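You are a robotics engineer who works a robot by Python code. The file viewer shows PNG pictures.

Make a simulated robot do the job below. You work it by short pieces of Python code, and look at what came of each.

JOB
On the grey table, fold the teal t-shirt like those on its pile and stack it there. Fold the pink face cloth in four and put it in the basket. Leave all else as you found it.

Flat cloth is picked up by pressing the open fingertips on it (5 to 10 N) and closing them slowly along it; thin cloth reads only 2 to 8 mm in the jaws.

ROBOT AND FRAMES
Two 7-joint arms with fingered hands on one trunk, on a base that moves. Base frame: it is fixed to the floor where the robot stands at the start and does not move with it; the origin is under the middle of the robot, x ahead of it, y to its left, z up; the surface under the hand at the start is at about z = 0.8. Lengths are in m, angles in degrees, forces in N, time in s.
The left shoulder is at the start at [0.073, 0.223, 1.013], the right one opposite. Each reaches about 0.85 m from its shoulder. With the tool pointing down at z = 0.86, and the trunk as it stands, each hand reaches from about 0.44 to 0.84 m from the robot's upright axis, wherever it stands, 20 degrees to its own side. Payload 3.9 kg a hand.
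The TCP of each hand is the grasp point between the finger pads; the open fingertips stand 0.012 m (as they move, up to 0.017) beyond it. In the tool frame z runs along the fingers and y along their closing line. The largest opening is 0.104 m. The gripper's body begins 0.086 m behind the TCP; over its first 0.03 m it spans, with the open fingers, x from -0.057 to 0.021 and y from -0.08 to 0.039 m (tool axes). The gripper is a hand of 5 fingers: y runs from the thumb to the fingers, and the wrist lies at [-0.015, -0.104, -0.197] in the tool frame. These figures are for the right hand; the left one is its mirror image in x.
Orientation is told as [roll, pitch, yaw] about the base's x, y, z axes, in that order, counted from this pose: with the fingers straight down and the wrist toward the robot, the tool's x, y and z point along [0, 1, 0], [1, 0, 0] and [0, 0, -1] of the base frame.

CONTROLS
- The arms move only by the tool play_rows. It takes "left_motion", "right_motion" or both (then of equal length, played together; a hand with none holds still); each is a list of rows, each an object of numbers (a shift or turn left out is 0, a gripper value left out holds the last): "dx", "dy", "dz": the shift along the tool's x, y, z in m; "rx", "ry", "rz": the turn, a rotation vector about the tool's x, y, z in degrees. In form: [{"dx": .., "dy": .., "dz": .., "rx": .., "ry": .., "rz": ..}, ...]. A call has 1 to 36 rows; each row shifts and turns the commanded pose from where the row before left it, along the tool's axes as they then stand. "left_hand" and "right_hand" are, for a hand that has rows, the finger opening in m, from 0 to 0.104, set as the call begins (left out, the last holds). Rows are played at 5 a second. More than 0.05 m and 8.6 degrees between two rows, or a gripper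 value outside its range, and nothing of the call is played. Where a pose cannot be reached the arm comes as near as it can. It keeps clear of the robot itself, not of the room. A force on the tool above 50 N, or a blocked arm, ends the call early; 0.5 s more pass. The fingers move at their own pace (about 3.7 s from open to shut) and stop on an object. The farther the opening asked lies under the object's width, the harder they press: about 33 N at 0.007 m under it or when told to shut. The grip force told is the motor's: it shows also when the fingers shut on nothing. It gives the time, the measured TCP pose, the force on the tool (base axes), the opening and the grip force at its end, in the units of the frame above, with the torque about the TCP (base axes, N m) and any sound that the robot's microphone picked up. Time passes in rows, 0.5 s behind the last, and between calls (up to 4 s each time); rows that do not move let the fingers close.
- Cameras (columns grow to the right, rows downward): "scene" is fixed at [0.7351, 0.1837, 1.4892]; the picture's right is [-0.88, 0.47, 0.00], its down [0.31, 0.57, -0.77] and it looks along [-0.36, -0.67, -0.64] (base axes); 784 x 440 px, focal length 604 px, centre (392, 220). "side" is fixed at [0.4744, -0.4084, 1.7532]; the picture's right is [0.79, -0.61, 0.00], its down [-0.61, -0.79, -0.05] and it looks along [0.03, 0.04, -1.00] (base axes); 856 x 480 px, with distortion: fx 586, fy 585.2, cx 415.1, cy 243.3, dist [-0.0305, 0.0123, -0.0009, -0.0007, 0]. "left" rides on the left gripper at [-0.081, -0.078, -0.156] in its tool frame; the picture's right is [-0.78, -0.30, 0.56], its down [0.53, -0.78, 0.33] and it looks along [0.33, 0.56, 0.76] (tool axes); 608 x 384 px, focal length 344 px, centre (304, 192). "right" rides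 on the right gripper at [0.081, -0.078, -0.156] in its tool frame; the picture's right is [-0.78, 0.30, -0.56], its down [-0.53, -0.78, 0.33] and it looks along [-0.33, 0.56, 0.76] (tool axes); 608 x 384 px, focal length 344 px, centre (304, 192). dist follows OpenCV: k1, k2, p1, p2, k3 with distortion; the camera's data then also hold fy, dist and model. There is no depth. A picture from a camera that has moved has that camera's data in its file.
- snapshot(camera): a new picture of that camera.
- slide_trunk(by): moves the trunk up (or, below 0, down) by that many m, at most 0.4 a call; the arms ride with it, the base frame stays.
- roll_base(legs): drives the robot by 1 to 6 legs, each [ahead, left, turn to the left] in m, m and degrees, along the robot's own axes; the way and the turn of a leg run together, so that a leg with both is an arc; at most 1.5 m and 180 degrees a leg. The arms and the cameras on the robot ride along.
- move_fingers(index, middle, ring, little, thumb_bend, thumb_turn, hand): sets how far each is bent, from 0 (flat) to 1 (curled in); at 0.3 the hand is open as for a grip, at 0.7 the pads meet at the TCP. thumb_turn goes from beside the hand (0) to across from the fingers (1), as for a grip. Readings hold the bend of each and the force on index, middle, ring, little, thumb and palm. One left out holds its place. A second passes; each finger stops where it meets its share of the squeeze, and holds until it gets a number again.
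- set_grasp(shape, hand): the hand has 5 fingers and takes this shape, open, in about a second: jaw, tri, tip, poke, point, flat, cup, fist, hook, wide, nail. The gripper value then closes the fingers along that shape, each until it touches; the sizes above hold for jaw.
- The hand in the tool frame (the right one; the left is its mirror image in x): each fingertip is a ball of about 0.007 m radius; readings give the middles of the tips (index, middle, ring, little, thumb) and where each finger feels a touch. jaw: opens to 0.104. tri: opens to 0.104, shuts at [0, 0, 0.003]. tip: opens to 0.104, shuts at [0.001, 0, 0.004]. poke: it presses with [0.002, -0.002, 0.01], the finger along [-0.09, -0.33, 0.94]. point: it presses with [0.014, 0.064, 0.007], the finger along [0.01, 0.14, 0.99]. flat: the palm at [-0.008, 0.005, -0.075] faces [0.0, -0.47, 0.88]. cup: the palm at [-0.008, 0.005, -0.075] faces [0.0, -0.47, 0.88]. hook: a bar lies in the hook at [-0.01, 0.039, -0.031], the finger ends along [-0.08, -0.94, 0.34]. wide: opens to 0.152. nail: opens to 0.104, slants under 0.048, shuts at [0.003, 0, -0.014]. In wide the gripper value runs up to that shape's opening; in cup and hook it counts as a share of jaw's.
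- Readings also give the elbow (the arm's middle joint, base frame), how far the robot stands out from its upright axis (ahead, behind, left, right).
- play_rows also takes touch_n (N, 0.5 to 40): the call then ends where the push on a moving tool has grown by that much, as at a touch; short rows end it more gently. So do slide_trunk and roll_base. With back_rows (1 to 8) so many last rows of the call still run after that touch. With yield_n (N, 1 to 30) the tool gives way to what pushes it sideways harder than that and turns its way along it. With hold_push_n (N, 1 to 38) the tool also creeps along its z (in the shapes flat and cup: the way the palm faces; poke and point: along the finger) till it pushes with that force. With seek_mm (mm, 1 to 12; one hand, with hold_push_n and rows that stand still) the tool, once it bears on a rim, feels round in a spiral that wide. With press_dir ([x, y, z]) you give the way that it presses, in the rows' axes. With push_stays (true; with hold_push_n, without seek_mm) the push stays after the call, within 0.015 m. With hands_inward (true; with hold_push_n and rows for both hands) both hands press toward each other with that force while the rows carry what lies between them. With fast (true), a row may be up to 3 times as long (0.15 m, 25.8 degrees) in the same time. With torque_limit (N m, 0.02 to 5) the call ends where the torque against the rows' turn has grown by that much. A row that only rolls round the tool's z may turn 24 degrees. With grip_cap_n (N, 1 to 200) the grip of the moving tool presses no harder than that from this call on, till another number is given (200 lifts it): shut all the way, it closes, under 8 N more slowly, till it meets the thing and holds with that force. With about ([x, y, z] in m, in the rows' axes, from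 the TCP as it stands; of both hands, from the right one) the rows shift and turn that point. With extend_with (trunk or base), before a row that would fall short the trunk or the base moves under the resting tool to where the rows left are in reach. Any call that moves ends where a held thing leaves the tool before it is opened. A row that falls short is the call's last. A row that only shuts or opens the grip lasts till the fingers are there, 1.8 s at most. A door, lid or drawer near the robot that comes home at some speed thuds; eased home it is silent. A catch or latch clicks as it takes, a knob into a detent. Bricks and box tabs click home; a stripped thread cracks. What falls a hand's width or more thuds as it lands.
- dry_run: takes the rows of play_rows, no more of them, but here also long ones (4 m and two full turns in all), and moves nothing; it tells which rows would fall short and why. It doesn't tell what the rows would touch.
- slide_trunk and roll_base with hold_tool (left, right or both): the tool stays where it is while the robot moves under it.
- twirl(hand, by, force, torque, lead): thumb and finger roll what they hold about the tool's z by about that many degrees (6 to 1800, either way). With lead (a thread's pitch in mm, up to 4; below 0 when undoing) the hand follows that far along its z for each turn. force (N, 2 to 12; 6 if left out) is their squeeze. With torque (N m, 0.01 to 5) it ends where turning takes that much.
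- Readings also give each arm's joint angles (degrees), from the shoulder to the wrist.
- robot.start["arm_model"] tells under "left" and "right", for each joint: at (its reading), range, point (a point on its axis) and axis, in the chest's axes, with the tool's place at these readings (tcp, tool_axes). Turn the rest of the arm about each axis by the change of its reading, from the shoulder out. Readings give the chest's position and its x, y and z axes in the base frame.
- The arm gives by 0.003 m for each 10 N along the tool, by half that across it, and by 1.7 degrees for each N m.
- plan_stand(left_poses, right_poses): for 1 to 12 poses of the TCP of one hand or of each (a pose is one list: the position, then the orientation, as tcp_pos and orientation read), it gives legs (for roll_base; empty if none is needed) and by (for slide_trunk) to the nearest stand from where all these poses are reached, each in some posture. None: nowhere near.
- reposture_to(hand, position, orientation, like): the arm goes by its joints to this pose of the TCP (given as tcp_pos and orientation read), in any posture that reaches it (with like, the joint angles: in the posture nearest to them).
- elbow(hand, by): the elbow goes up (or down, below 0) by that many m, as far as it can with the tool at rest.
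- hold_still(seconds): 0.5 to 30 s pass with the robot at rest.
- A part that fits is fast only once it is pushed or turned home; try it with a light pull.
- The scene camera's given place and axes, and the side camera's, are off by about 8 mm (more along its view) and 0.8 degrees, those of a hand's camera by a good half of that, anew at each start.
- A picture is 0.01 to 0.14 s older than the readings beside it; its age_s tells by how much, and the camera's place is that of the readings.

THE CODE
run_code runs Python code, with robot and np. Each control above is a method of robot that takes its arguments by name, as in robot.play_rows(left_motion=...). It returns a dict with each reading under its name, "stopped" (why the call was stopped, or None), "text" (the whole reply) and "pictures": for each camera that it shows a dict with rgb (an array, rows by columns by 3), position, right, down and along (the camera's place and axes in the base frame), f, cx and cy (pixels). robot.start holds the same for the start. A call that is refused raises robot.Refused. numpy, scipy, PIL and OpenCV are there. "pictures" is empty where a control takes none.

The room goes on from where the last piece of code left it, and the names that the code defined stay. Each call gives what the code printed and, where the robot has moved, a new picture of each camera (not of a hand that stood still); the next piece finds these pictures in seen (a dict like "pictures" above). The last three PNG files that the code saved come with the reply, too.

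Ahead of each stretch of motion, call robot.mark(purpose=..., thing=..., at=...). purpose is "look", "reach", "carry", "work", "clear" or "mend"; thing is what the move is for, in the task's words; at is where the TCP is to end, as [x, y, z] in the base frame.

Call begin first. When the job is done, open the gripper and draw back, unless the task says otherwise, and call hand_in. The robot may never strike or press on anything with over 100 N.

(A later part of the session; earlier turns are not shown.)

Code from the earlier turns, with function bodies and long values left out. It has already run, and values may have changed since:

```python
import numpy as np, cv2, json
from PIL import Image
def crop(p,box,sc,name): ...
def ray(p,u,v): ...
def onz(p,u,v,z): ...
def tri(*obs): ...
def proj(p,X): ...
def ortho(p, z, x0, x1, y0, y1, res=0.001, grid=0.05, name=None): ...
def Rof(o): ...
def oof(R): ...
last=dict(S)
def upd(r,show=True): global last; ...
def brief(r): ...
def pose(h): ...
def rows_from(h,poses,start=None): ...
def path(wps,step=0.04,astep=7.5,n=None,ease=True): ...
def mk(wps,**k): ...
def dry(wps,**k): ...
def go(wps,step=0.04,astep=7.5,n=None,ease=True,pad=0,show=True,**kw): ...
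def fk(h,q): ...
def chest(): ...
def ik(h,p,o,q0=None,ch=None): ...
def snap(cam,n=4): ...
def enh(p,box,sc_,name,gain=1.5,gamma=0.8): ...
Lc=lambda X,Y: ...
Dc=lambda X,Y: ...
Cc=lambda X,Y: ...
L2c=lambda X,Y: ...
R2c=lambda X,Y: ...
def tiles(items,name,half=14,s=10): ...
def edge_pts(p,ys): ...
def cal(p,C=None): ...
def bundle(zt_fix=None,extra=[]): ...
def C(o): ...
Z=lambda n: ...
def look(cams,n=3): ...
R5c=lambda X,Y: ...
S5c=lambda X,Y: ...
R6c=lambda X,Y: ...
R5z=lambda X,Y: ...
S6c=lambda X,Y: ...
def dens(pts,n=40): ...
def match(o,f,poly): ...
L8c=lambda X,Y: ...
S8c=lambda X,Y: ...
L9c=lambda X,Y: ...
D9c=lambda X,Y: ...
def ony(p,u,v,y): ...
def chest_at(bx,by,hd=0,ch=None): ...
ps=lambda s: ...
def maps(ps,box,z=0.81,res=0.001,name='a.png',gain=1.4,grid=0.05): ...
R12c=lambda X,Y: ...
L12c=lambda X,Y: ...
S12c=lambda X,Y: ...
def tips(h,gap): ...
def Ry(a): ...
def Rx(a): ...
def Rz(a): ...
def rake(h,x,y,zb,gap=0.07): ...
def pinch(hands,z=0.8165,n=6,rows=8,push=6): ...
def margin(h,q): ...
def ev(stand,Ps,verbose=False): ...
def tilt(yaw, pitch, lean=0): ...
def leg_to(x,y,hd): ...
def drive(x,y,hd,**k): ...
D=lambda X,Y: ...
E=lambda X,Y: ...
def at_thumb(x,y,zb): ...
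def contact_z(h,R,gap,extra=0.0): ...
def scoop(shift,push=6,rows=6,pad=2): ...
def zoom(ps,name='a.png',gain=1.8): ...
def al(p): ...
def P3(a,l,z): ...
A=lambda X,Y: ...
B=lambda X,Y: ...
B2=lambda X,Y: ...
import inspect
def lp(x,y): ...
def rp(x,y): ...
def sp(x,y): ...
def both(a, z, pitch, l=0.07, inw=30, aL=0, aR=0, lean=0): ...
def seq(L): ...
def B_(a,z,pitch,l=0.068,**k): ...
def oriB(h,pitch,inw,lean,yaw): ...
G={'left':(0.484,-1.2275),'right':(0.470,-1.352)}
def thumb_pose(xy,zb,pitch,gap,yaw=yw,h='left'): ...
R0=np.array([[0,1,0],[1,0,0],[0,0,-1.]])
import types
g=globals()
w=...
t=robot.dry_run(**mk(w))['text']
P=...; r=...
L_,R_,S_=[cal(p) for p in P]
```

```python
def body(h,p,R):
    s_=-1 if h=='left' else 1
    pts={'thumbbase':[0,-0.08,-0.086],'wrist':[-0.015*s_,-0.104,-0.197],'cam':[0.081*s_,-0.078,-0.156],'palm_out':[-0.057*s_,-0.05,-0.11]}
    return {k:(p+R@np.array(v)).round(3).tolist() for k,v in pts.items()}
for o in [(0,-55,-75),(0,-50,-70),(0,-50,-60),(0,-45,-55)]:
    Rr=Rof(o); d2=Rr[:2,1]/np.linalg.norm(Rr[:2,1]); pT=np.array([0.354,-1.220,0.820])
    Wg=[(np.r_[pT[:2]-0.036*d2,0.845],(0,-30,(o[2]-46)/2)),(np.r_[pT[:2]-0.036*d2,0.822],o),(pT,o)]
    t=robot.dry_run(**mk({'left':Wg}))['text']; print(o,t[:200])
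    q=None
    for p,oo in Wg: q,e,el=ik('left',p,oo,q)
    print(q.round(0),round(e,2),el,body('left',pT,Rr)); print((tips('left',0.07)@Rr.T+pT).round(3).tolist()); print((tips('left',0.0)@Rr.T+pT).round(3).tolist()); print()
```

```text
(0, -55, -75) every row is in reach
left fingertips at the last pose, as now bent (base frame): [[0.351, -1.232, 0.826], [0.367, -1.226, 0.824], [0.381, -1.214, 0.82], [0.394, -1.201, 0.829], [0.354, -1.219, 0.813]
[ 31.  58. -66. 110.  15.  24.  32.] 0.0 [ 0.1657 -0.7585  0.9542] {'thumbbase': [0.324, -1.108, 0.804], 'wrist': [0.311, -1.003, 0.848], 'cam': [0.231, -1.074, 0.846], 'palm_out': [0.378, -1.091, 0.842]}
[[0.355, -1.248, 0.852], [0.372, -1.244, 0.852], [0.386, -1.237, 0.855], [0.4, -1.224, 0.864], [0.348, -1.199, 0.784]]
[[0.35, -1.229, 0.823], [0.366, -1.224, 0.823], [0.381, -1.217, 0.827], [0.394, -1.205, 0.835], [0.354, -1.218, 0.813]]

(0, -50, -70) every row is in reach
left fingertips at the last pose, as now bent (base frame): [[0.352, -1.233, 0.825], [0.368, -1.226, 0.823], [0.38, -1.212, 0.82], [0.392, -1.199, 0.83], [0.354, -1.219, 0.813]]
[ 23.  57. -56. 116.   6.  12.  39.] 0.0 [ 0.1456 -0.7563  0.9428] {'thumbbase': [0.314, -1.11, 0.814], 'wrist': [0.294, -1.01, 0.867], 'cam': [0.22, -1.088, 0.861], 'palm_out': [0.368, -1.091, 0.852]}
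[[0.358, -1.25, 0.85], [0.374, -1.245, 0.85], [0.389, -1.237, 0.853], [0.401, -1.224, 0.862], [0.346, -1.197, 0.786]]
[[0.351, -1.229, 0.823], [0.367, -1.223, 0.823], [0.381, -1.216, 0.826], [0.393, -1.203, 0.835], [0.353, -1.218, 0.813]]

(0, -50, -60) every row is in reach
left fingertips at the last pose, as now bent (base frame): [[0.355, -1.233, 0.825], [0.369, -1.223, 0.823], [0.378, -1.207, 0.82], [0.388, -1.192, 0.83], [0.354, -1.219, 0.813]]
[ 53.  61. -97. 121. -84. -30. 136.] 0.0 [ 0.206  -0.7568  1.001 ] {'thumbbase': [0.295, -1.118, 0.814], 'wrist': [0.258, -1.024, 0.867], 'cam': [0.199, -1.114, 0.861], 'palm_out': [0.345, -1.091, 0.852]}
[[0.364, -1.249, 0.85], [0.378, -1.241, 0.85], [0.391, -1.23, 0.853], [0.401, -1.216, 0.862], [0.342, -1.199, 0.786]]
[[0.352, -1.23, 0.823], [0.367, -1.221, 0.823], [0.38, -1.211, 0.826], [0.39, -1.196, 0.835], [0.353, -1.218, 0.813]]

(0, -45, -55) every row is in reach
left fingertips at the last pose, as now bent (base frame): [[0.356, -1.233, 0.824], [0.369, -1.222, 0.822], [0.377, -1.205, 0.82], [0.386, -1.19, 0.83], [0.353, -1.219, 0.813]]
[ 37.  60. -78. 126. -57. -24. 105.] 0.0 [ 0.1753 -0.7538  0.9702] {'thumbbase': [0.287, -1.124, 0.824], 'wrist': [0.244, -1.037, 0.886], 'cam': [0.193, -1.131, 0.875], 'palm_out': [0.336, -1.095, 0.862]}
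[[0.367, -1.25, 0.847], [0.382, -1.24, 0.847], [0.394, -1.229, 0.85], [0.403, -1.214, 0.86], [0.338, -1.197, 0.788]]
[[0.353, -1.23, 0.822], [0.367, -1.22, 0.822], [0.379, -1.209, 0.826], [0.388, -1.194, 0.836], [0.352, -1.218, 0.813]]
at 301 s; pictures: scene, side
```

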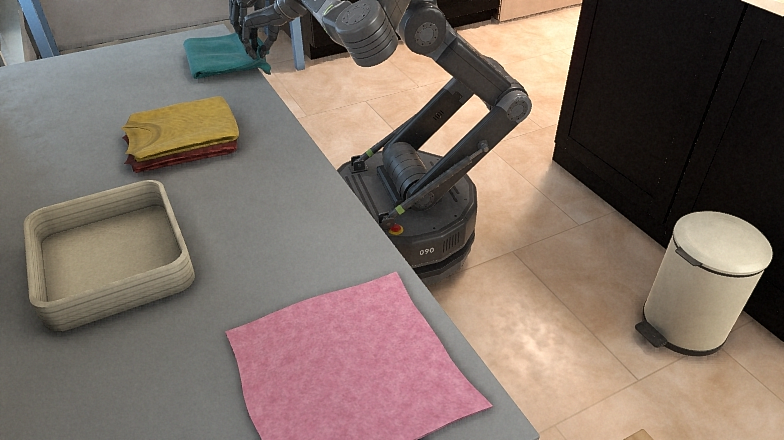

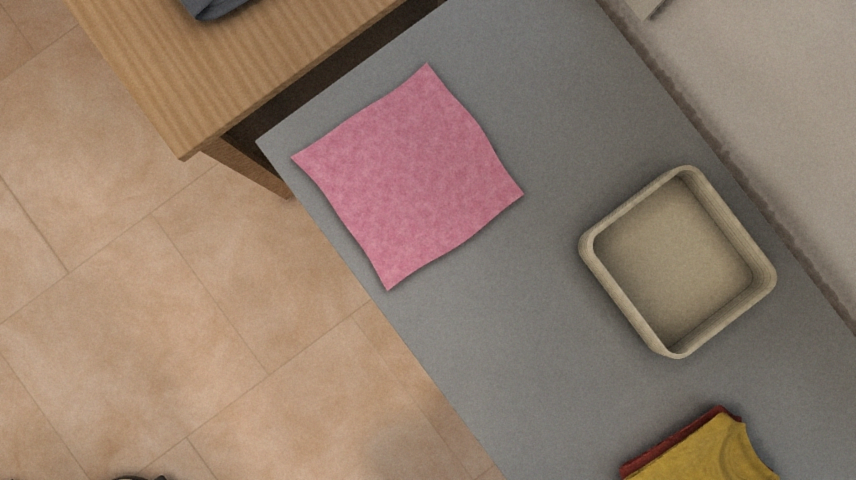

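```python
yw=-47
Wa=[thumb_pose((0.338,-1.172),0.822,-22,0.046,yaw=-46),thumb_pose((0.345,-1.170),0.795,-36,0.046,yaw=yw),thumb_pose((0.350,-1.176),0.776,-42,0.046,yaw=yw)]
Wb=[thumb_pose((0.353,-1.206),0.776,-42,0.046,yaw=yw),thumb_pose((0.353,-1.209),0.792,-42,0.046,yaw=yw)]
t=robot.dry_run(**mk({'left':Wa+Wb}))['text']; print(t[:100])
q=None
for p,oo in Wa+Wb:
    q,e,el=ik('left',p,oo,q); print(p,q.round(0),round(e,2),el,(tips('left',0.046)@oo.T+p)[[0,2,4]].round(3).tolist())
print(body('left',*Wb[0]))
if t.startswith('every'):
    robot.mark(purpose='mend',thing='teal t-shirt',at=[0.36,-1.217,0.82])
    r=upd(robot.play_rows(left_motion=Z(1),left_hand=0.025),False)
    r=go({'left':Wa},step=0.012,astep=5,left_hand=0.046)
    P=look(['left','right','scene'],4); enh(P[2],(125,0,305,115),6,'c.png',gain=1.5)
    Image.fromarray(np.clip(np.hstack([cv2.resize(p['rgb'],None,fx=1.5,fy=1.5,interpolation=cv2.INTER_CUBIC) for p in P[:2]])*1.6,0,255).astype(np.uint8)).save('b.png')
```

```text
every row is in reach
left fingertips at the last pose, as now bent (base frame): [[0.371, -1.237, 0
[ 0.3565 -1.1912  0.843 ] [ 58.  61. -84. 138.   8. -47.  64.] 0.0 [ 0.2188 -0.7581  1.0189] [[0.372, -1.217, 0.851], [0.396, -1.193, 0.855], [0.338, -1.172, 0.829]]
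[ 0.3603 -1.1865  0.8221] [ 38.  63. -76. 133. -28. -33.  83.] 0.0 [ 0.1706 -0.7412  0.9878] [[0.374, -1.21, 0.836], [0.397, -1.186, 0.84], [0.345, -1.17, 0.802]]
[ 0.3638 -1.1908  0.8053] [ 28.  61. -70. 127. -49. -29.  96.] 0.0 [ 0.1516 -0.7462  0.9619] [[0.376, -1.213, 0.822], [0.399, -1.189, 0.826], [0.35, -1.176, 0.783]]
[ 0.3668 -1.2208  0.8053] [ 32.  55. -73. 126. -43. -32.  89.] 0.0 [ 0.1696 -0.768   0.9443] [[0.379, -1.243, 0.822], [0.402, -1.219, 0.826], [0.353, -1.206, 0.783]]
[ 0.3668 -1.2238  0.8213] [ 34.  56. -74. 128. -38. -34.  87.] 0.0 [ 0.1767 -0.7676  0.9507] [[0.379, -1.246, 0.838], [0.402, -1.222, 0.842], [0.353, -1.209, 0.799]]
{'thumbbase': [0.287, -1.135, 0.816], 'wrist': [0.235, -1.058, 0.882], 'cam': [0.197, -1.157, 0.869], 'palm_out': [0.333, -1.101, 0.854]}
t 304.4 stopped: None
  left [0.3633, -1.1906, 0.8059] [0.1, -41.8, -47.3] F [-0.6, 0.0, 0.7] gap 0.0462 grip 0.0 ff [0.0, 0.0, 0.0, 0.0, 0.1, 0.0] q [26.4, 60.9, -68.2, 127.6, -47.9, -28.2, 95.0]
  right [0.3469, -1.3294, 0.8349] [-1.4, -10.7, 21.4] F [-0.1, -0.2, 0.0] gap 0.0 grip 32.7 ff [0.1, 0.0, 0.0, 0.0, 0.0, 0.1] q [46.3, 36.3, -63.4, 130.8, 21.3, -76.1, 46.1]
at 306 s; pictures: scene, left, side, c.png, b.png
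```

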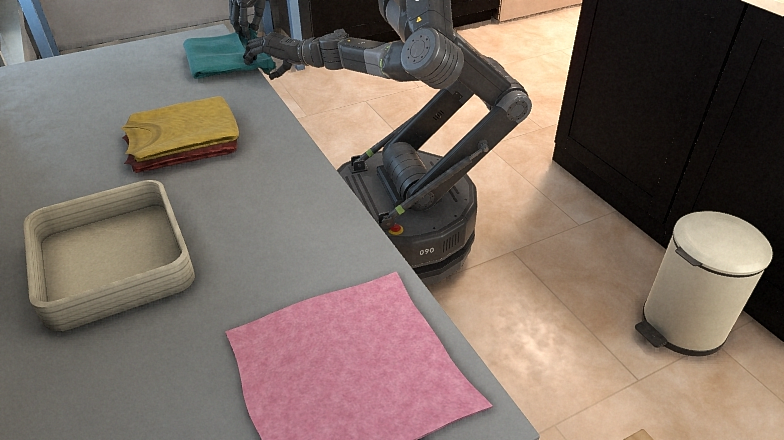

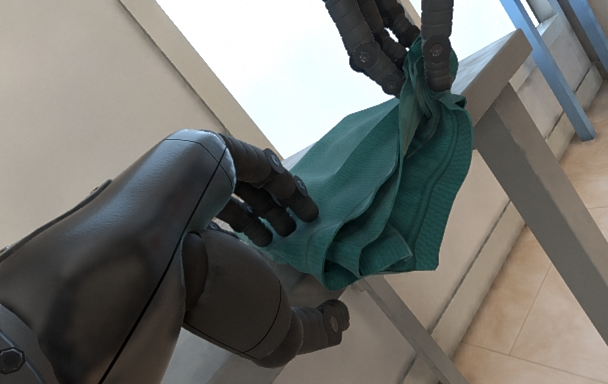

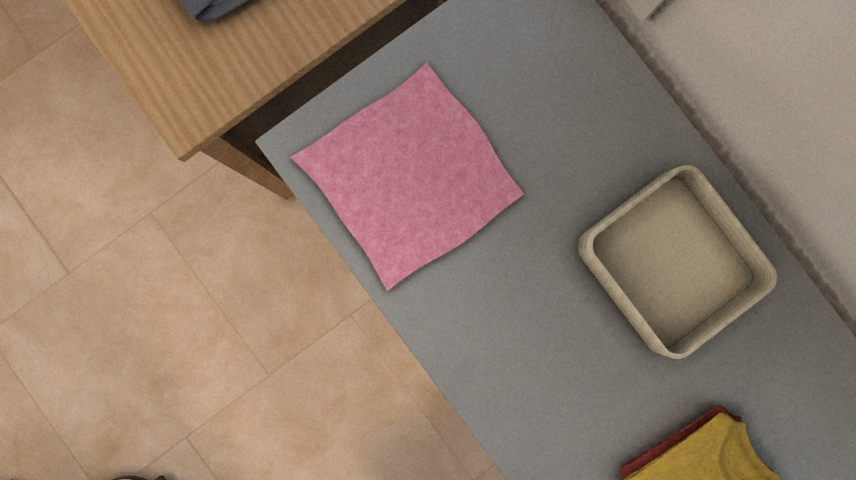

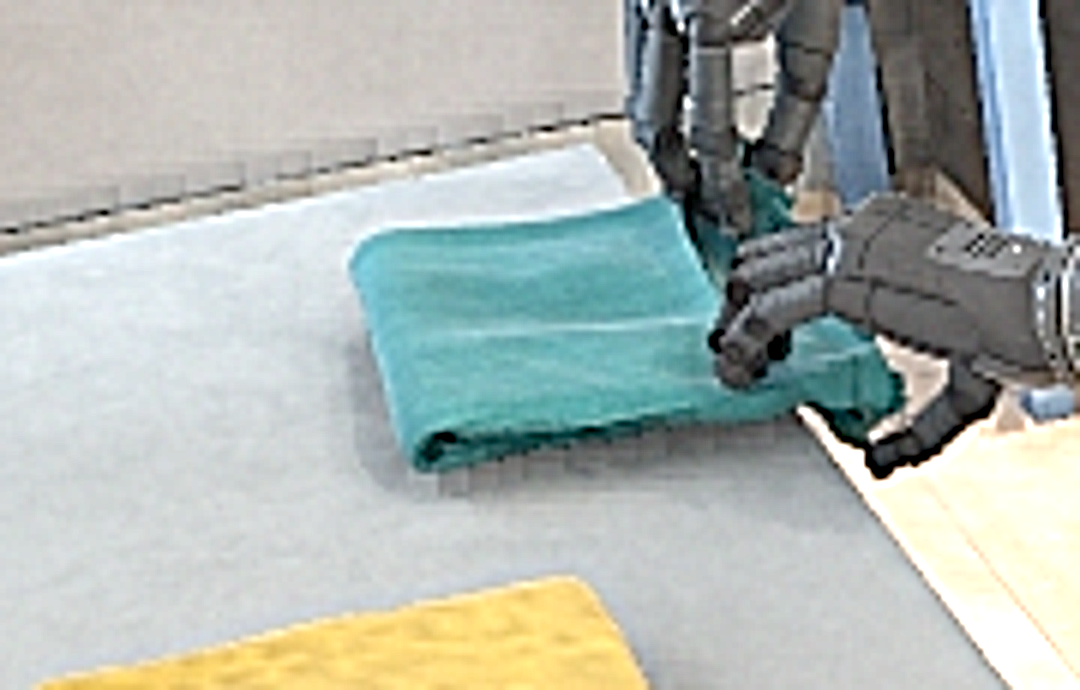

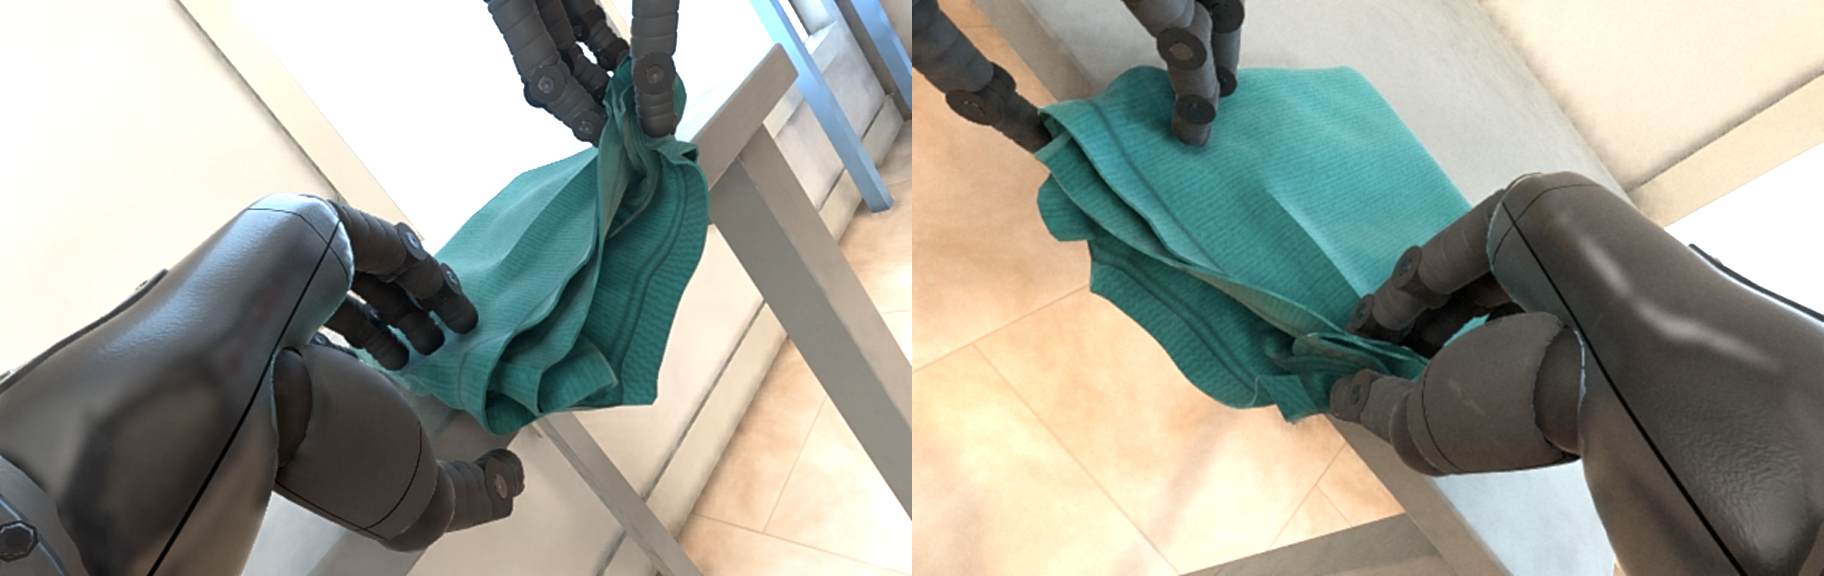

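```python
Wb=[thumb_pose((0.353,-1.192),0.775,-46,0.046,yaw=yw),thumb_pose((0.355,-1.211),0.776,-46,0.046,yaw=yw),thumb_pose((0.355,-1.214),0.797,-42,0.046,yaw=yw)]
Wc=[thumb_pose((0.356,-1.215),0.806,-38,0.0,yaw=yw)]
t=robot.dry_run(**mk({'left':Wb+Wc}))['text']; print(t[:100],Wb[-1][0],Wc[0][0])
if t.startswith('every'):
    r=go({'left':Wb},step=0.008,astep=4)
    P=look(['left','right','scene'],3); enh(P[2],(125,0,305,115),6,'c.png',gain=1.5)
    Image.fromarray(np.clip(np.hstack([cv2.resize(p['rgb'],None,fx=1.5,fy=1.5,interpolation=cv2.INTER_CUBIC) for p in P[:2]])*1.6,0,255).astype(np.uint8)).save('b.png')
```

```text
every row is in reach
left fingertips at the last pose, as now bent (base frame): [[0.372, -1.241, 0 [ 0.3688 -1.2288  0.8263] [ 0.3585 -1.2177  0.8197]
t 308.9 stopped: None
  left [0.369, -1.2296, 0.8255] [-0.1, -42.4, -46.7] F [-0.6, -0.4, 0.3] gap 0.0463 grip 0.0 ff [0.0, 0.1, 0.1, 0.1, 0.1, 0.0] q [33.9, 54.8, -73.0, 128.7, -37.3, -34.5, 85.3]
  right [0.3471, -1.3296, 0.8347] [-1.4, -10.7, 21.4] F [-0.1, -0.1, -0.1] gap 0.0 grip 32.9 ff [0.0, 0.0, 0.0, 0.0, 0.0, 0.1] q [46.3, 36.3, -63.5, 130.8, 21.2, -76.0, 46.1]
at 309 s; pictures: scene, left, side, c.png, b.png
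```

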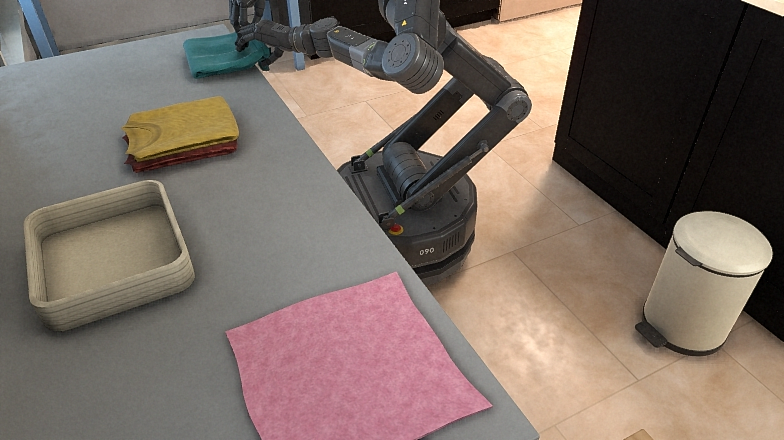

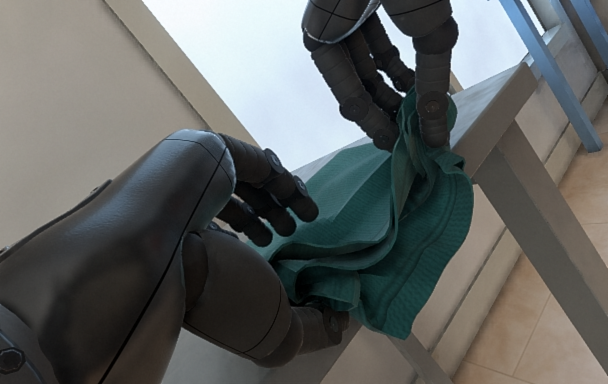

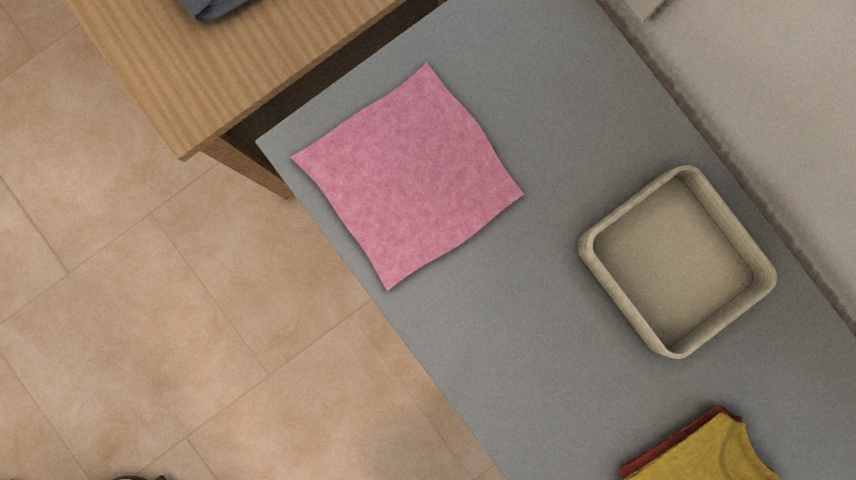

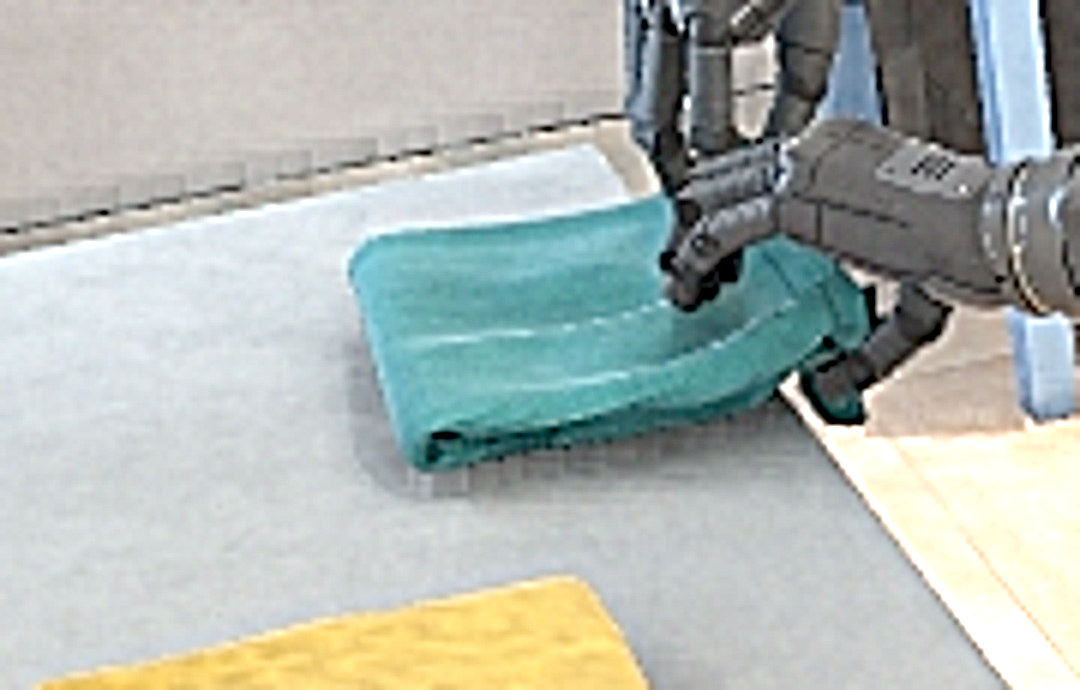

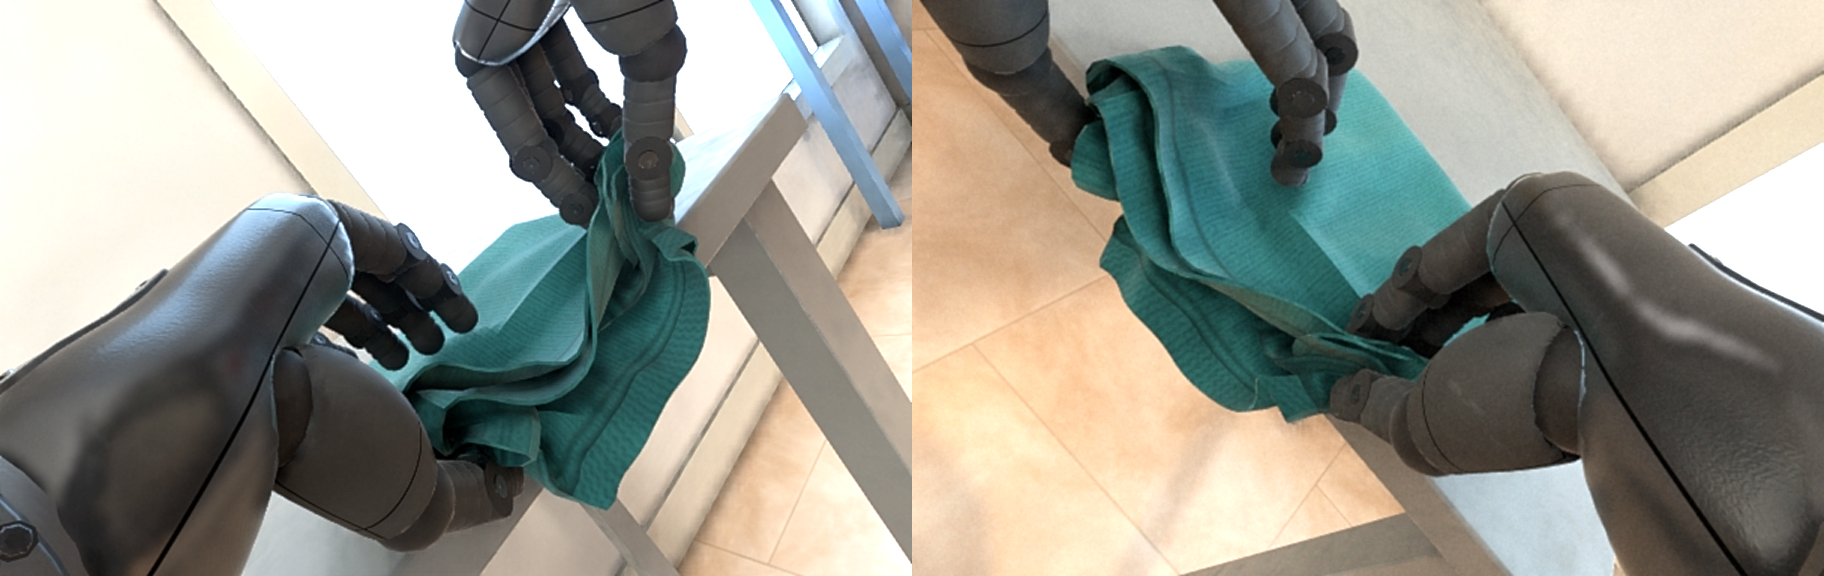

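```python
P=look(['left','right','scene'],10); enh(P[2],(225,35,295,90),14,'c.png',gain=1.5)
enh(P[0],(260,230,430,360),7,'a.png',gain=2.6,gamma=0.7); enh(P[1],(70,20,210,210),6,'b.png',gain=2.2,gamma=0.7)
```

```text
at 309 s; pictures: c.png, a.png, b.png
```

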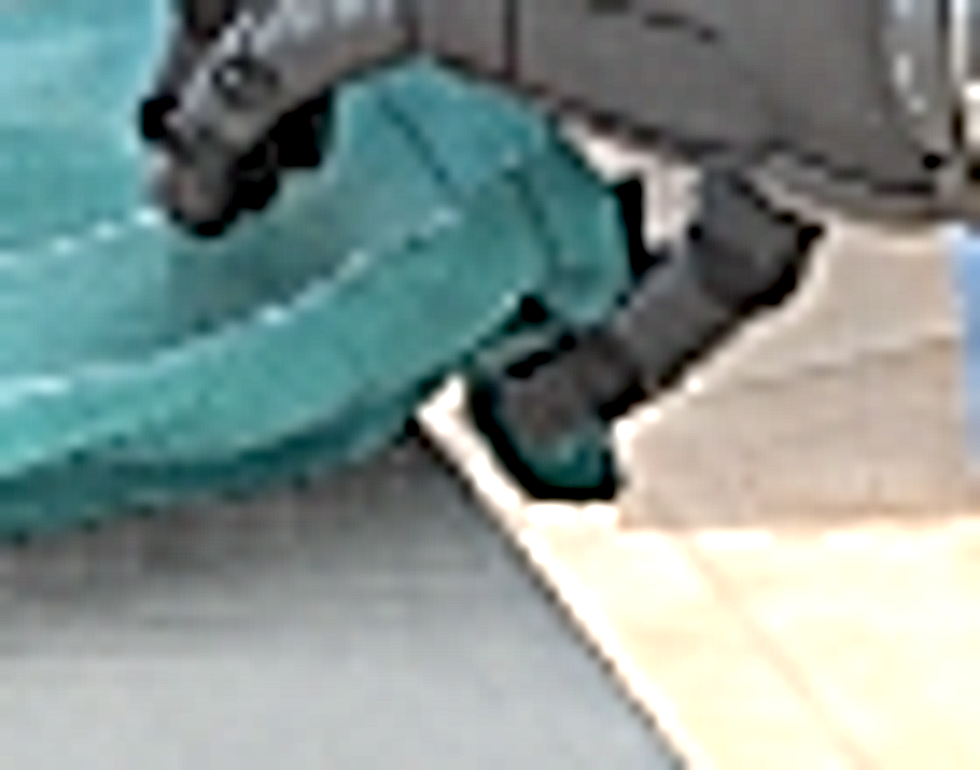

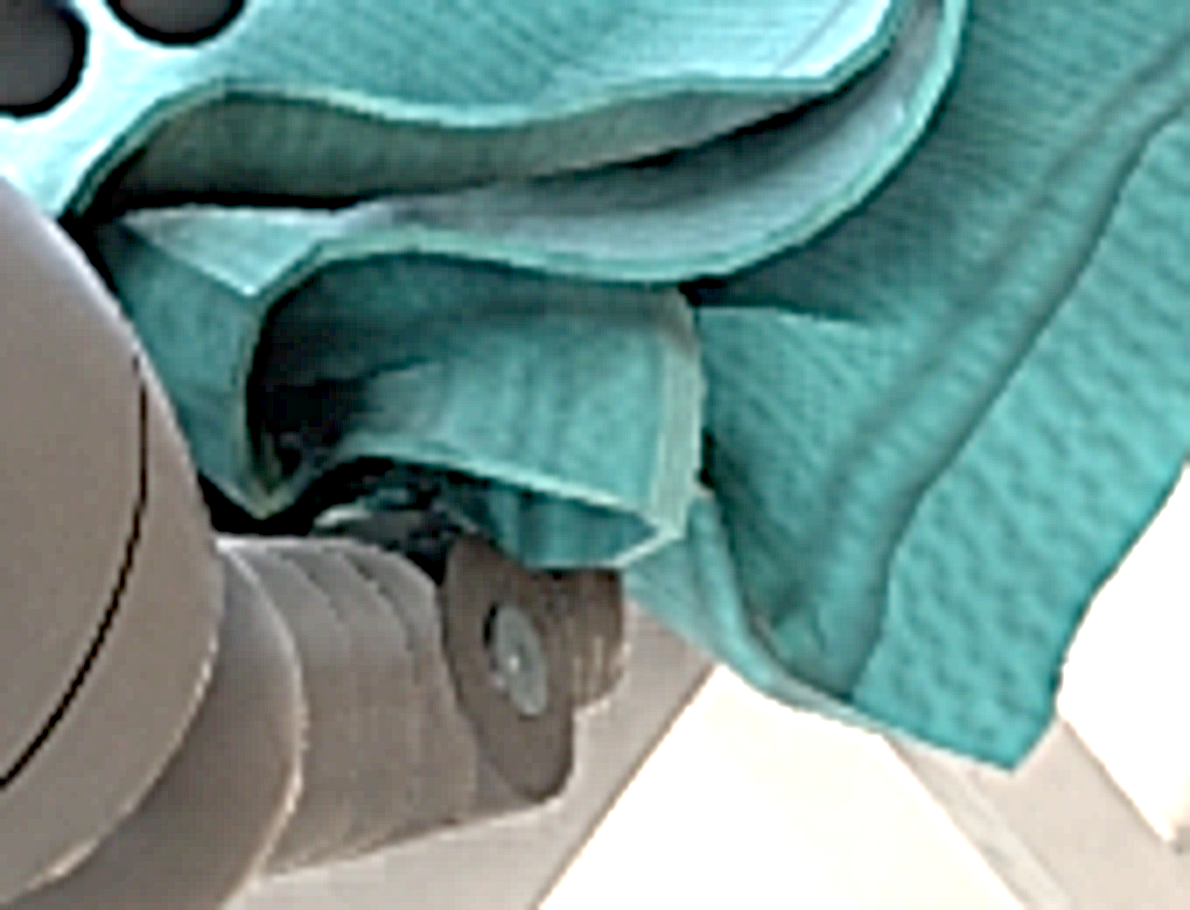

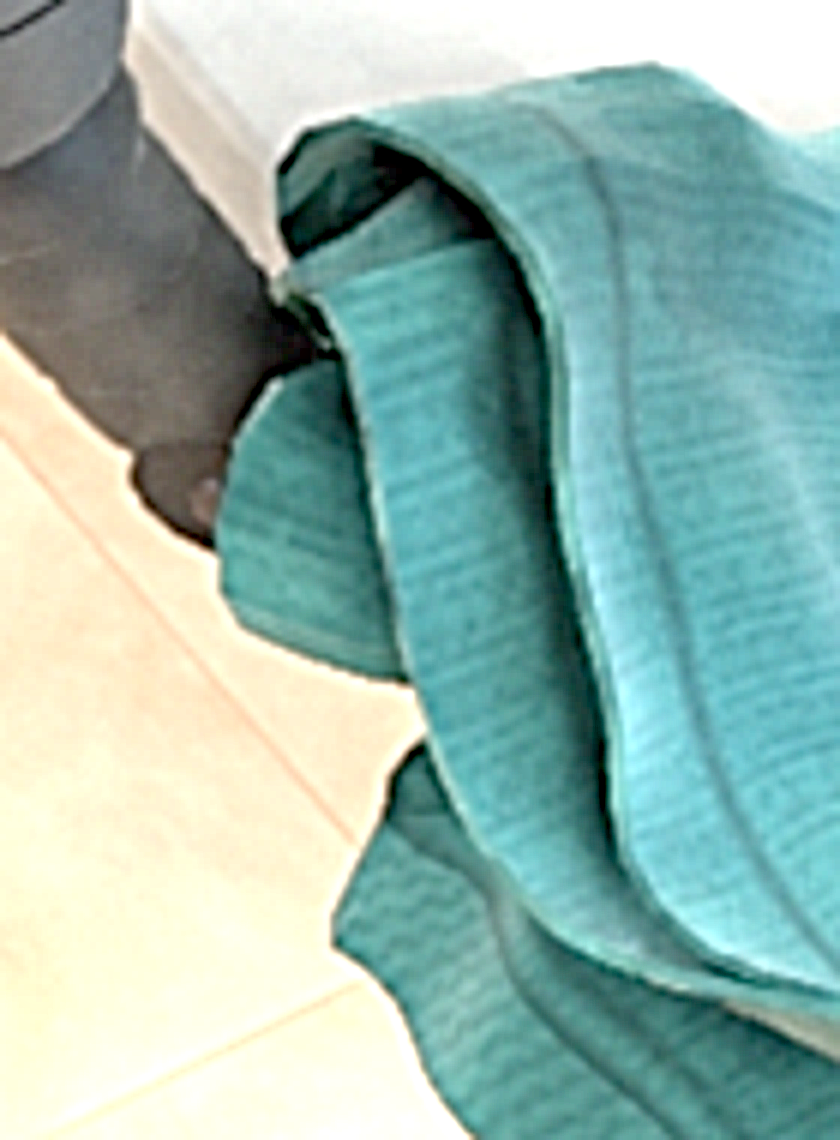

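```python
L_,R_,S_=[cal(p) for p in P]
print('tip',tri((L_,404.6,339.6),(R_,125.4,176.3)),'base',tri((L_,381.7,329.6),(R_,133.8,155.5)))
print('flap corner',tri((L_,260+690/7,230+530/7),(R_,70+235/6,20+620/6)))
p,R=pose('left'); T=np.array(last['left_fingertips'])@R.T+p; print(T.round(4))
for nm,X in dict(th=T[4]).items(): print(proj(L_,X),proj(S_,X),proj(R_,X))
for yy in (-1.215,-1.225,-1.235,-1.245): print(yy,ony(L_,260+625/7,230+580/7,yy),ony(L_,260+700/7,230+490/7,yy),ony(S_,225+500/14,35+345/14,yy))
```

```text
tip (array([ 0.3367, -1.2284,  0.7739]), [0.0011, 0.0011]) base (array([ 0.3419, -1.2237,  0.785 ]), [0.0001, 0.0001])
flap corner (array([ 0.3233, -1.2148,  0.8149]), [0.0003, 0.0003])
[[ 0.3813 -1.2516  0.8426]
 [ 0.3939 -1.2402  0.8428]
 [ 0.4041 -1.2285  0.8461]
 [ 0.4116 -1.2111  0.8559]
 [ 0.3545 -1.2143  0.8022]]
[[334.7792 315.7797]] [[260.7624  63.2962]] [[149.6698 119.7988]]
-1.215 [ 0.3376 -1.215   0.8072] [ 0.3183 -1.215   0.8187] [ 0.353  -1.215   0.8114]
-1.225 [ 0.3657 -1.225   0.7898] [ 0.3424 -1.225   0.8038] [ 0.3502 -1.225   0.8066]
-1.235 [ 0.3939 -1.235   0.7725] [ 0.3665 -1.235   0.7888] [ 0.3474 -1.235   0.8018]
-1.245 [ 0.422  -1.245   0.7551] [ 0.3906 -1.245   0.7739] [ 0.3447 -1.245   0.797 ]
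at 309 s; pictures: none, as the robot has not moved
```

```python
def thumb_pose(xy,zb,pitch,gap,yaw=-58,h='left',lean=0):
    R=Rof((lean,pitch,yaw)); t=R@tips(h,gap)[4]
    return (np.r_[xy,zb+0.007]-t,R)
for yw,pt in [(-62,-38),(-66,-36),(-70,-34)]:
    g=0.078
    Wb=[thumb_pose((0.350,-1.196),0.778,-40,g,yaw=(yw-47)/2),thumb_pose((0.353,-1.200),0.765,pt,g,yaw=yw),thumb_pose((0.357,-1.226),0.765,pt,g,yaw=yw),thumb_pose((0.357,-1.226),0.800,pt,g,yaw=yw)]
    Wc=[thumb_pose((0.357,-1.222),0.807,pt,0.0,yaw=yw)]
    t=robot.dry_run(**mk({'left':Wb+Wc}))['text']; print(yw,pt,t[:200])
    q=None
    for p,oo in Wb+Wc:
        q,e,el=ik('left',p,oo,q); print(p,q.round(0),round(e,2),el,(tips('left',g)@oo.T+p)[[0,2,4]].round(3).tolist())
    print(body('left',*Wb[2]))
```

```text
-62 -38 every row is in reach
left fingertips at the last pose, as now bent (base frame): [[0.366, -1.251, 0.836], [0.381, -1.243, 0.836], [0.394, -1.234, 0.84], [0.405, -1.22, 0.85], [0.348, -1.205, 0.8]]
[ 0.3693 -1.2231  0.8169] [ 38.  58. -75. 126. -34. -23.  85.] 0.0 [ 0.1842 -0.7607  0.9679] [[0.386, -1.258, 0.843], [0.412, -1.237, 0.847], [0.35, -1.196, 0.785]]
[ 0.3692 -1.2304  0.8027] [ 44.  58. -79. 121. -31. -13.  84.] 0.0 [ 0.1986 -0.7653  0.9761] [[0.382, -1.268, 0.828], [0.41, -1.25, 0.832], [0.353, -1.2, 0.772]]
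[ 0.3732 -1.2564  0.8027] [ 48.  53. -83. 119. -28. -17.  82.] 0.0 [ 0.2187 -0.7851  0.9701] [[0.386, -1.294, 0.828], [0.414, -1.276, 0.832], [0.357, -1.226, 0.772]]
[ 0.3732 -1.2564  0.8377] [ 56.  55. -87. 124. -20. -20.  80.] 0.0 [ 0.2319 -0.78    0.9968] [[0.386, -1.294, 0.863], [0.414, -1.276, 0.867], [0.357, -1.226, 0.807]]
[ 0.3587 -1.2252  0.8207] [ 46.  60. -81. 125. -28. -15.  83.] 0.0 [ 0.1977 -0.7564  0.9906] [[0.371, -1.262, 0.846], [0.4, -1.245, 0.85], [0.343, -1.195, 0.79]]
{'thumbbase': [0.319, -1.154, 0.821], 'wrist': [0.291, -1.07, 0.894], 'cam': [0.228, -1.155, 0.878], 'palm_out': [0.373, -1.135, 0.859]}
-66 -36 every row is in reach
left fingertips at the last pose, as now bent (base frame): [[0.364, -1.252, 0.835], [0.38, -1.245, 0.835], [0.394, -1.237, 0.839], [0.406, -1.225, 0.85], [0.349, -1.204, 0.8]]
[ 0.3684 -1.2238  0.8169] [ 39.  58. -75. 125. -34. -20.  86.] 0.0 [ 0.1851 -0.7596  0.9707] [[0.384, -1.259, 0.843], [0.411, -1.239, 0.847], [0.35, -1.196, 0.785]]
[ 0.3674 -1.2324  0.8015] [ 52.  58. -85. 119. -27. -10.  84.] 0.0 [ 0.2148 -0.7676  0.993 ] [[0.378, -1.271, 0.825], [0.408, -1.256, 0.829], [0.353, -1.2, 0.772]]
[ 0.3714 -1.2584  0.8015] [ 55.  53. -89. 118. -25. -13.  83.] 0.0 [ 0.235  -0.7877  0.9887] [[0.382, -1.297, 0.825], [0.412, -1.282, 0.829], [0.357, -1.226, 0.772]]
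[ 0.3714 -1.2584  0.8365] [ 64.  55. -94. 122. -18. -16.  81.] 0.0 [ 0.2469 -0.7832  1.0178] [[0.382, -1.297, 0.86], [0.412, -1.282, 0.864], [0.357, -1.226, 0.807]]
[ 0.3586 -1.2256  0.8205] [ 55.  61. -88. 124. -24. -11.  83.] 0.0 [ 0.2128 -0.7578  1.0094] [[0.369, -1.264, 0.844], [0.399, -1.249, 0.848], [0.344, -1.193, 0.791]]
{'thumbbase': [0.325, -1.153, 0.824], 'wrist': [0.304, -1.07, 0.9], 'cam': [0.234, -1.15, 0.882], 'palm_out': [0.381, -1.139, 0.861]}
-70 -34 every row is in reach
left fingertips at the last pose, as now bent (base frame): [[0.362, -1.253, 0.834], [0.378, -1.247, 0.834], [0.393, -1.24, 0.838], [0.406, -1.23, 0.849], [0.35, -1.203, 0.801]]
[ 0.3674 -1.2244  0.8169] [ 40.  59. -75. 124. -34. -17.  86.] 0.0 [ 0.1861 -0.7587  0.9731] [[0.382, -1.26, 0.843], [0.409, -1.241, 0.847], [0.35, -1.196, 0.785]]
[ 0.3655 -1.2343  0.8002] [ 60.  57. -93. 118. -26.  -6.  85.] 0.0 [ 0.231  -0.7718  1.0108] [[0.373, -1.274, 0.823], [0.404, -1.262, 0.826], [0.353, -1.2, 0.772]]
[ 0.3695 -1.2603  0.8002] [ 63.  53. -96. 116. -24. -10.  85.] 0.0 [ 0.2512 -0.7925  1.0081] [[0.377, -1.3, 0.823], [0.408, -1.288, 0.826], [0.357, -1.226, 0.772]]
[ 0.3695 -1.2603  0.8352] [  72.   54. -101.  121.  -18.  -12.   84.] 0.0 [ 0.2616 -0.789   1.0396] [[0.377, -1.3, 0.858], [0.408, -1.288, 0.861], [0.357, -1.226, 0.807]]
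[ 0.3584 -1.2259  0.8204] [ 64.  60. -96. 122. -23.  -7.  84.] 0.0 [ 0.2283 -0.7615  1.0292] [[0.366, -1.266, 0.843], [0.397, -1.253, 0.847], [0.346, -1.192, 0.792]]
{'thumbbase': [0.33, -1.153, 0.827], 'wrist': [0.316, -1.071, 0.905], 'cam': [0.241, -1.145, 0.886], 'palm_out': [0.388, -1.144, 0.863]}
at 309 s; pictures: scene, side
```

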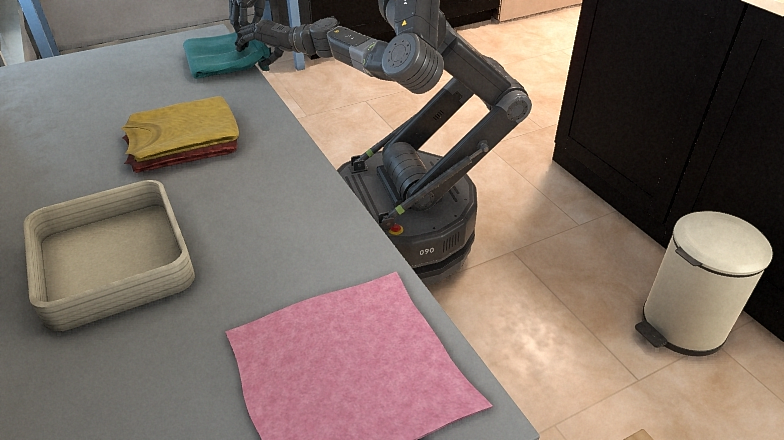

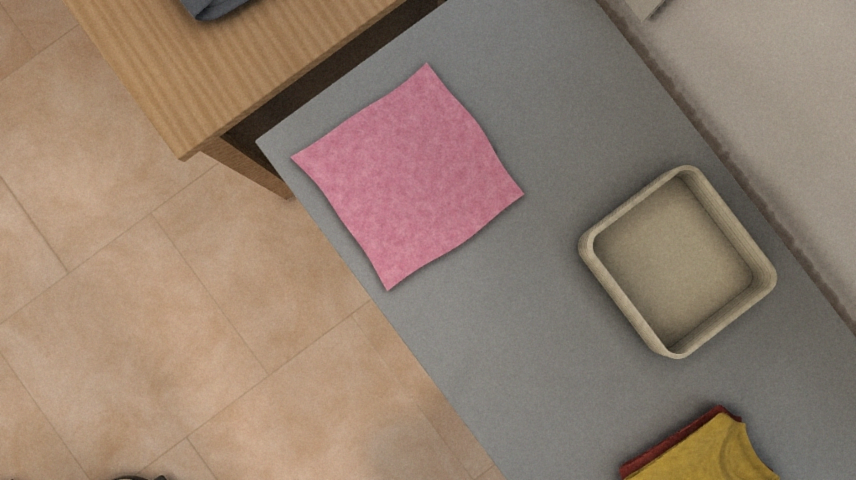

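```python
Wc=[thumb_pose((0.359,-1.222),0.805,-42,0.0,yaw=-47)]
print(Wc[0][0],pose('left')[0])
r=go({'left':Wc},n=8,ease=False,pad=3,left_hand=0.0); print(r['left_fingertips'])
P=look(['left','right','scene'],4); enh(P[2],(125,0,305,115),6,'c.png',gain=1.5)
enh(P[0],(250,170,470,360),5,'a.png',gain=2.3,gamma=0.7)
```

```text
[ 0.3612 -1.2243  0.8189] [ 0.369  -1.2296  0.8255]
t 311.9 stopped: None
  left [0.3608, -1.2238, 0.8208] [0.0, -42.0, -47.1] F [0.0, -0.9, 2.5] gap 0.0 grip 32.9 ff [0.0, 0.0, 0.0, 0.0, 0.0, 0.0] q [32.0, 55.9, -72.6, 129.4, -39.1, -34.0, 86.1]
  right [0.3469, -1.3295, 0.8348] [-1.4, -10.7, 21.5] F [-0.1, 0.1, 0.0] gap 0.0 grip 33.0 ff [0.0, 0.1, 0.1, 0.1, 0.1, 0.0] q [46.3, 36.3, -63.5, 130.8, 21.2, -76.0, 46.1]
[[-0.0065, 0.0056, 0.004], [0.0114, 0.0048, 0.0051], [0.0278, 0.0011, 0.0009], [0.0432, 0.0016, -0.0123], [0.0006, -0.012, 0.0037]]
at 312 s; pictures: scene, left, side, c.png, a.png
```

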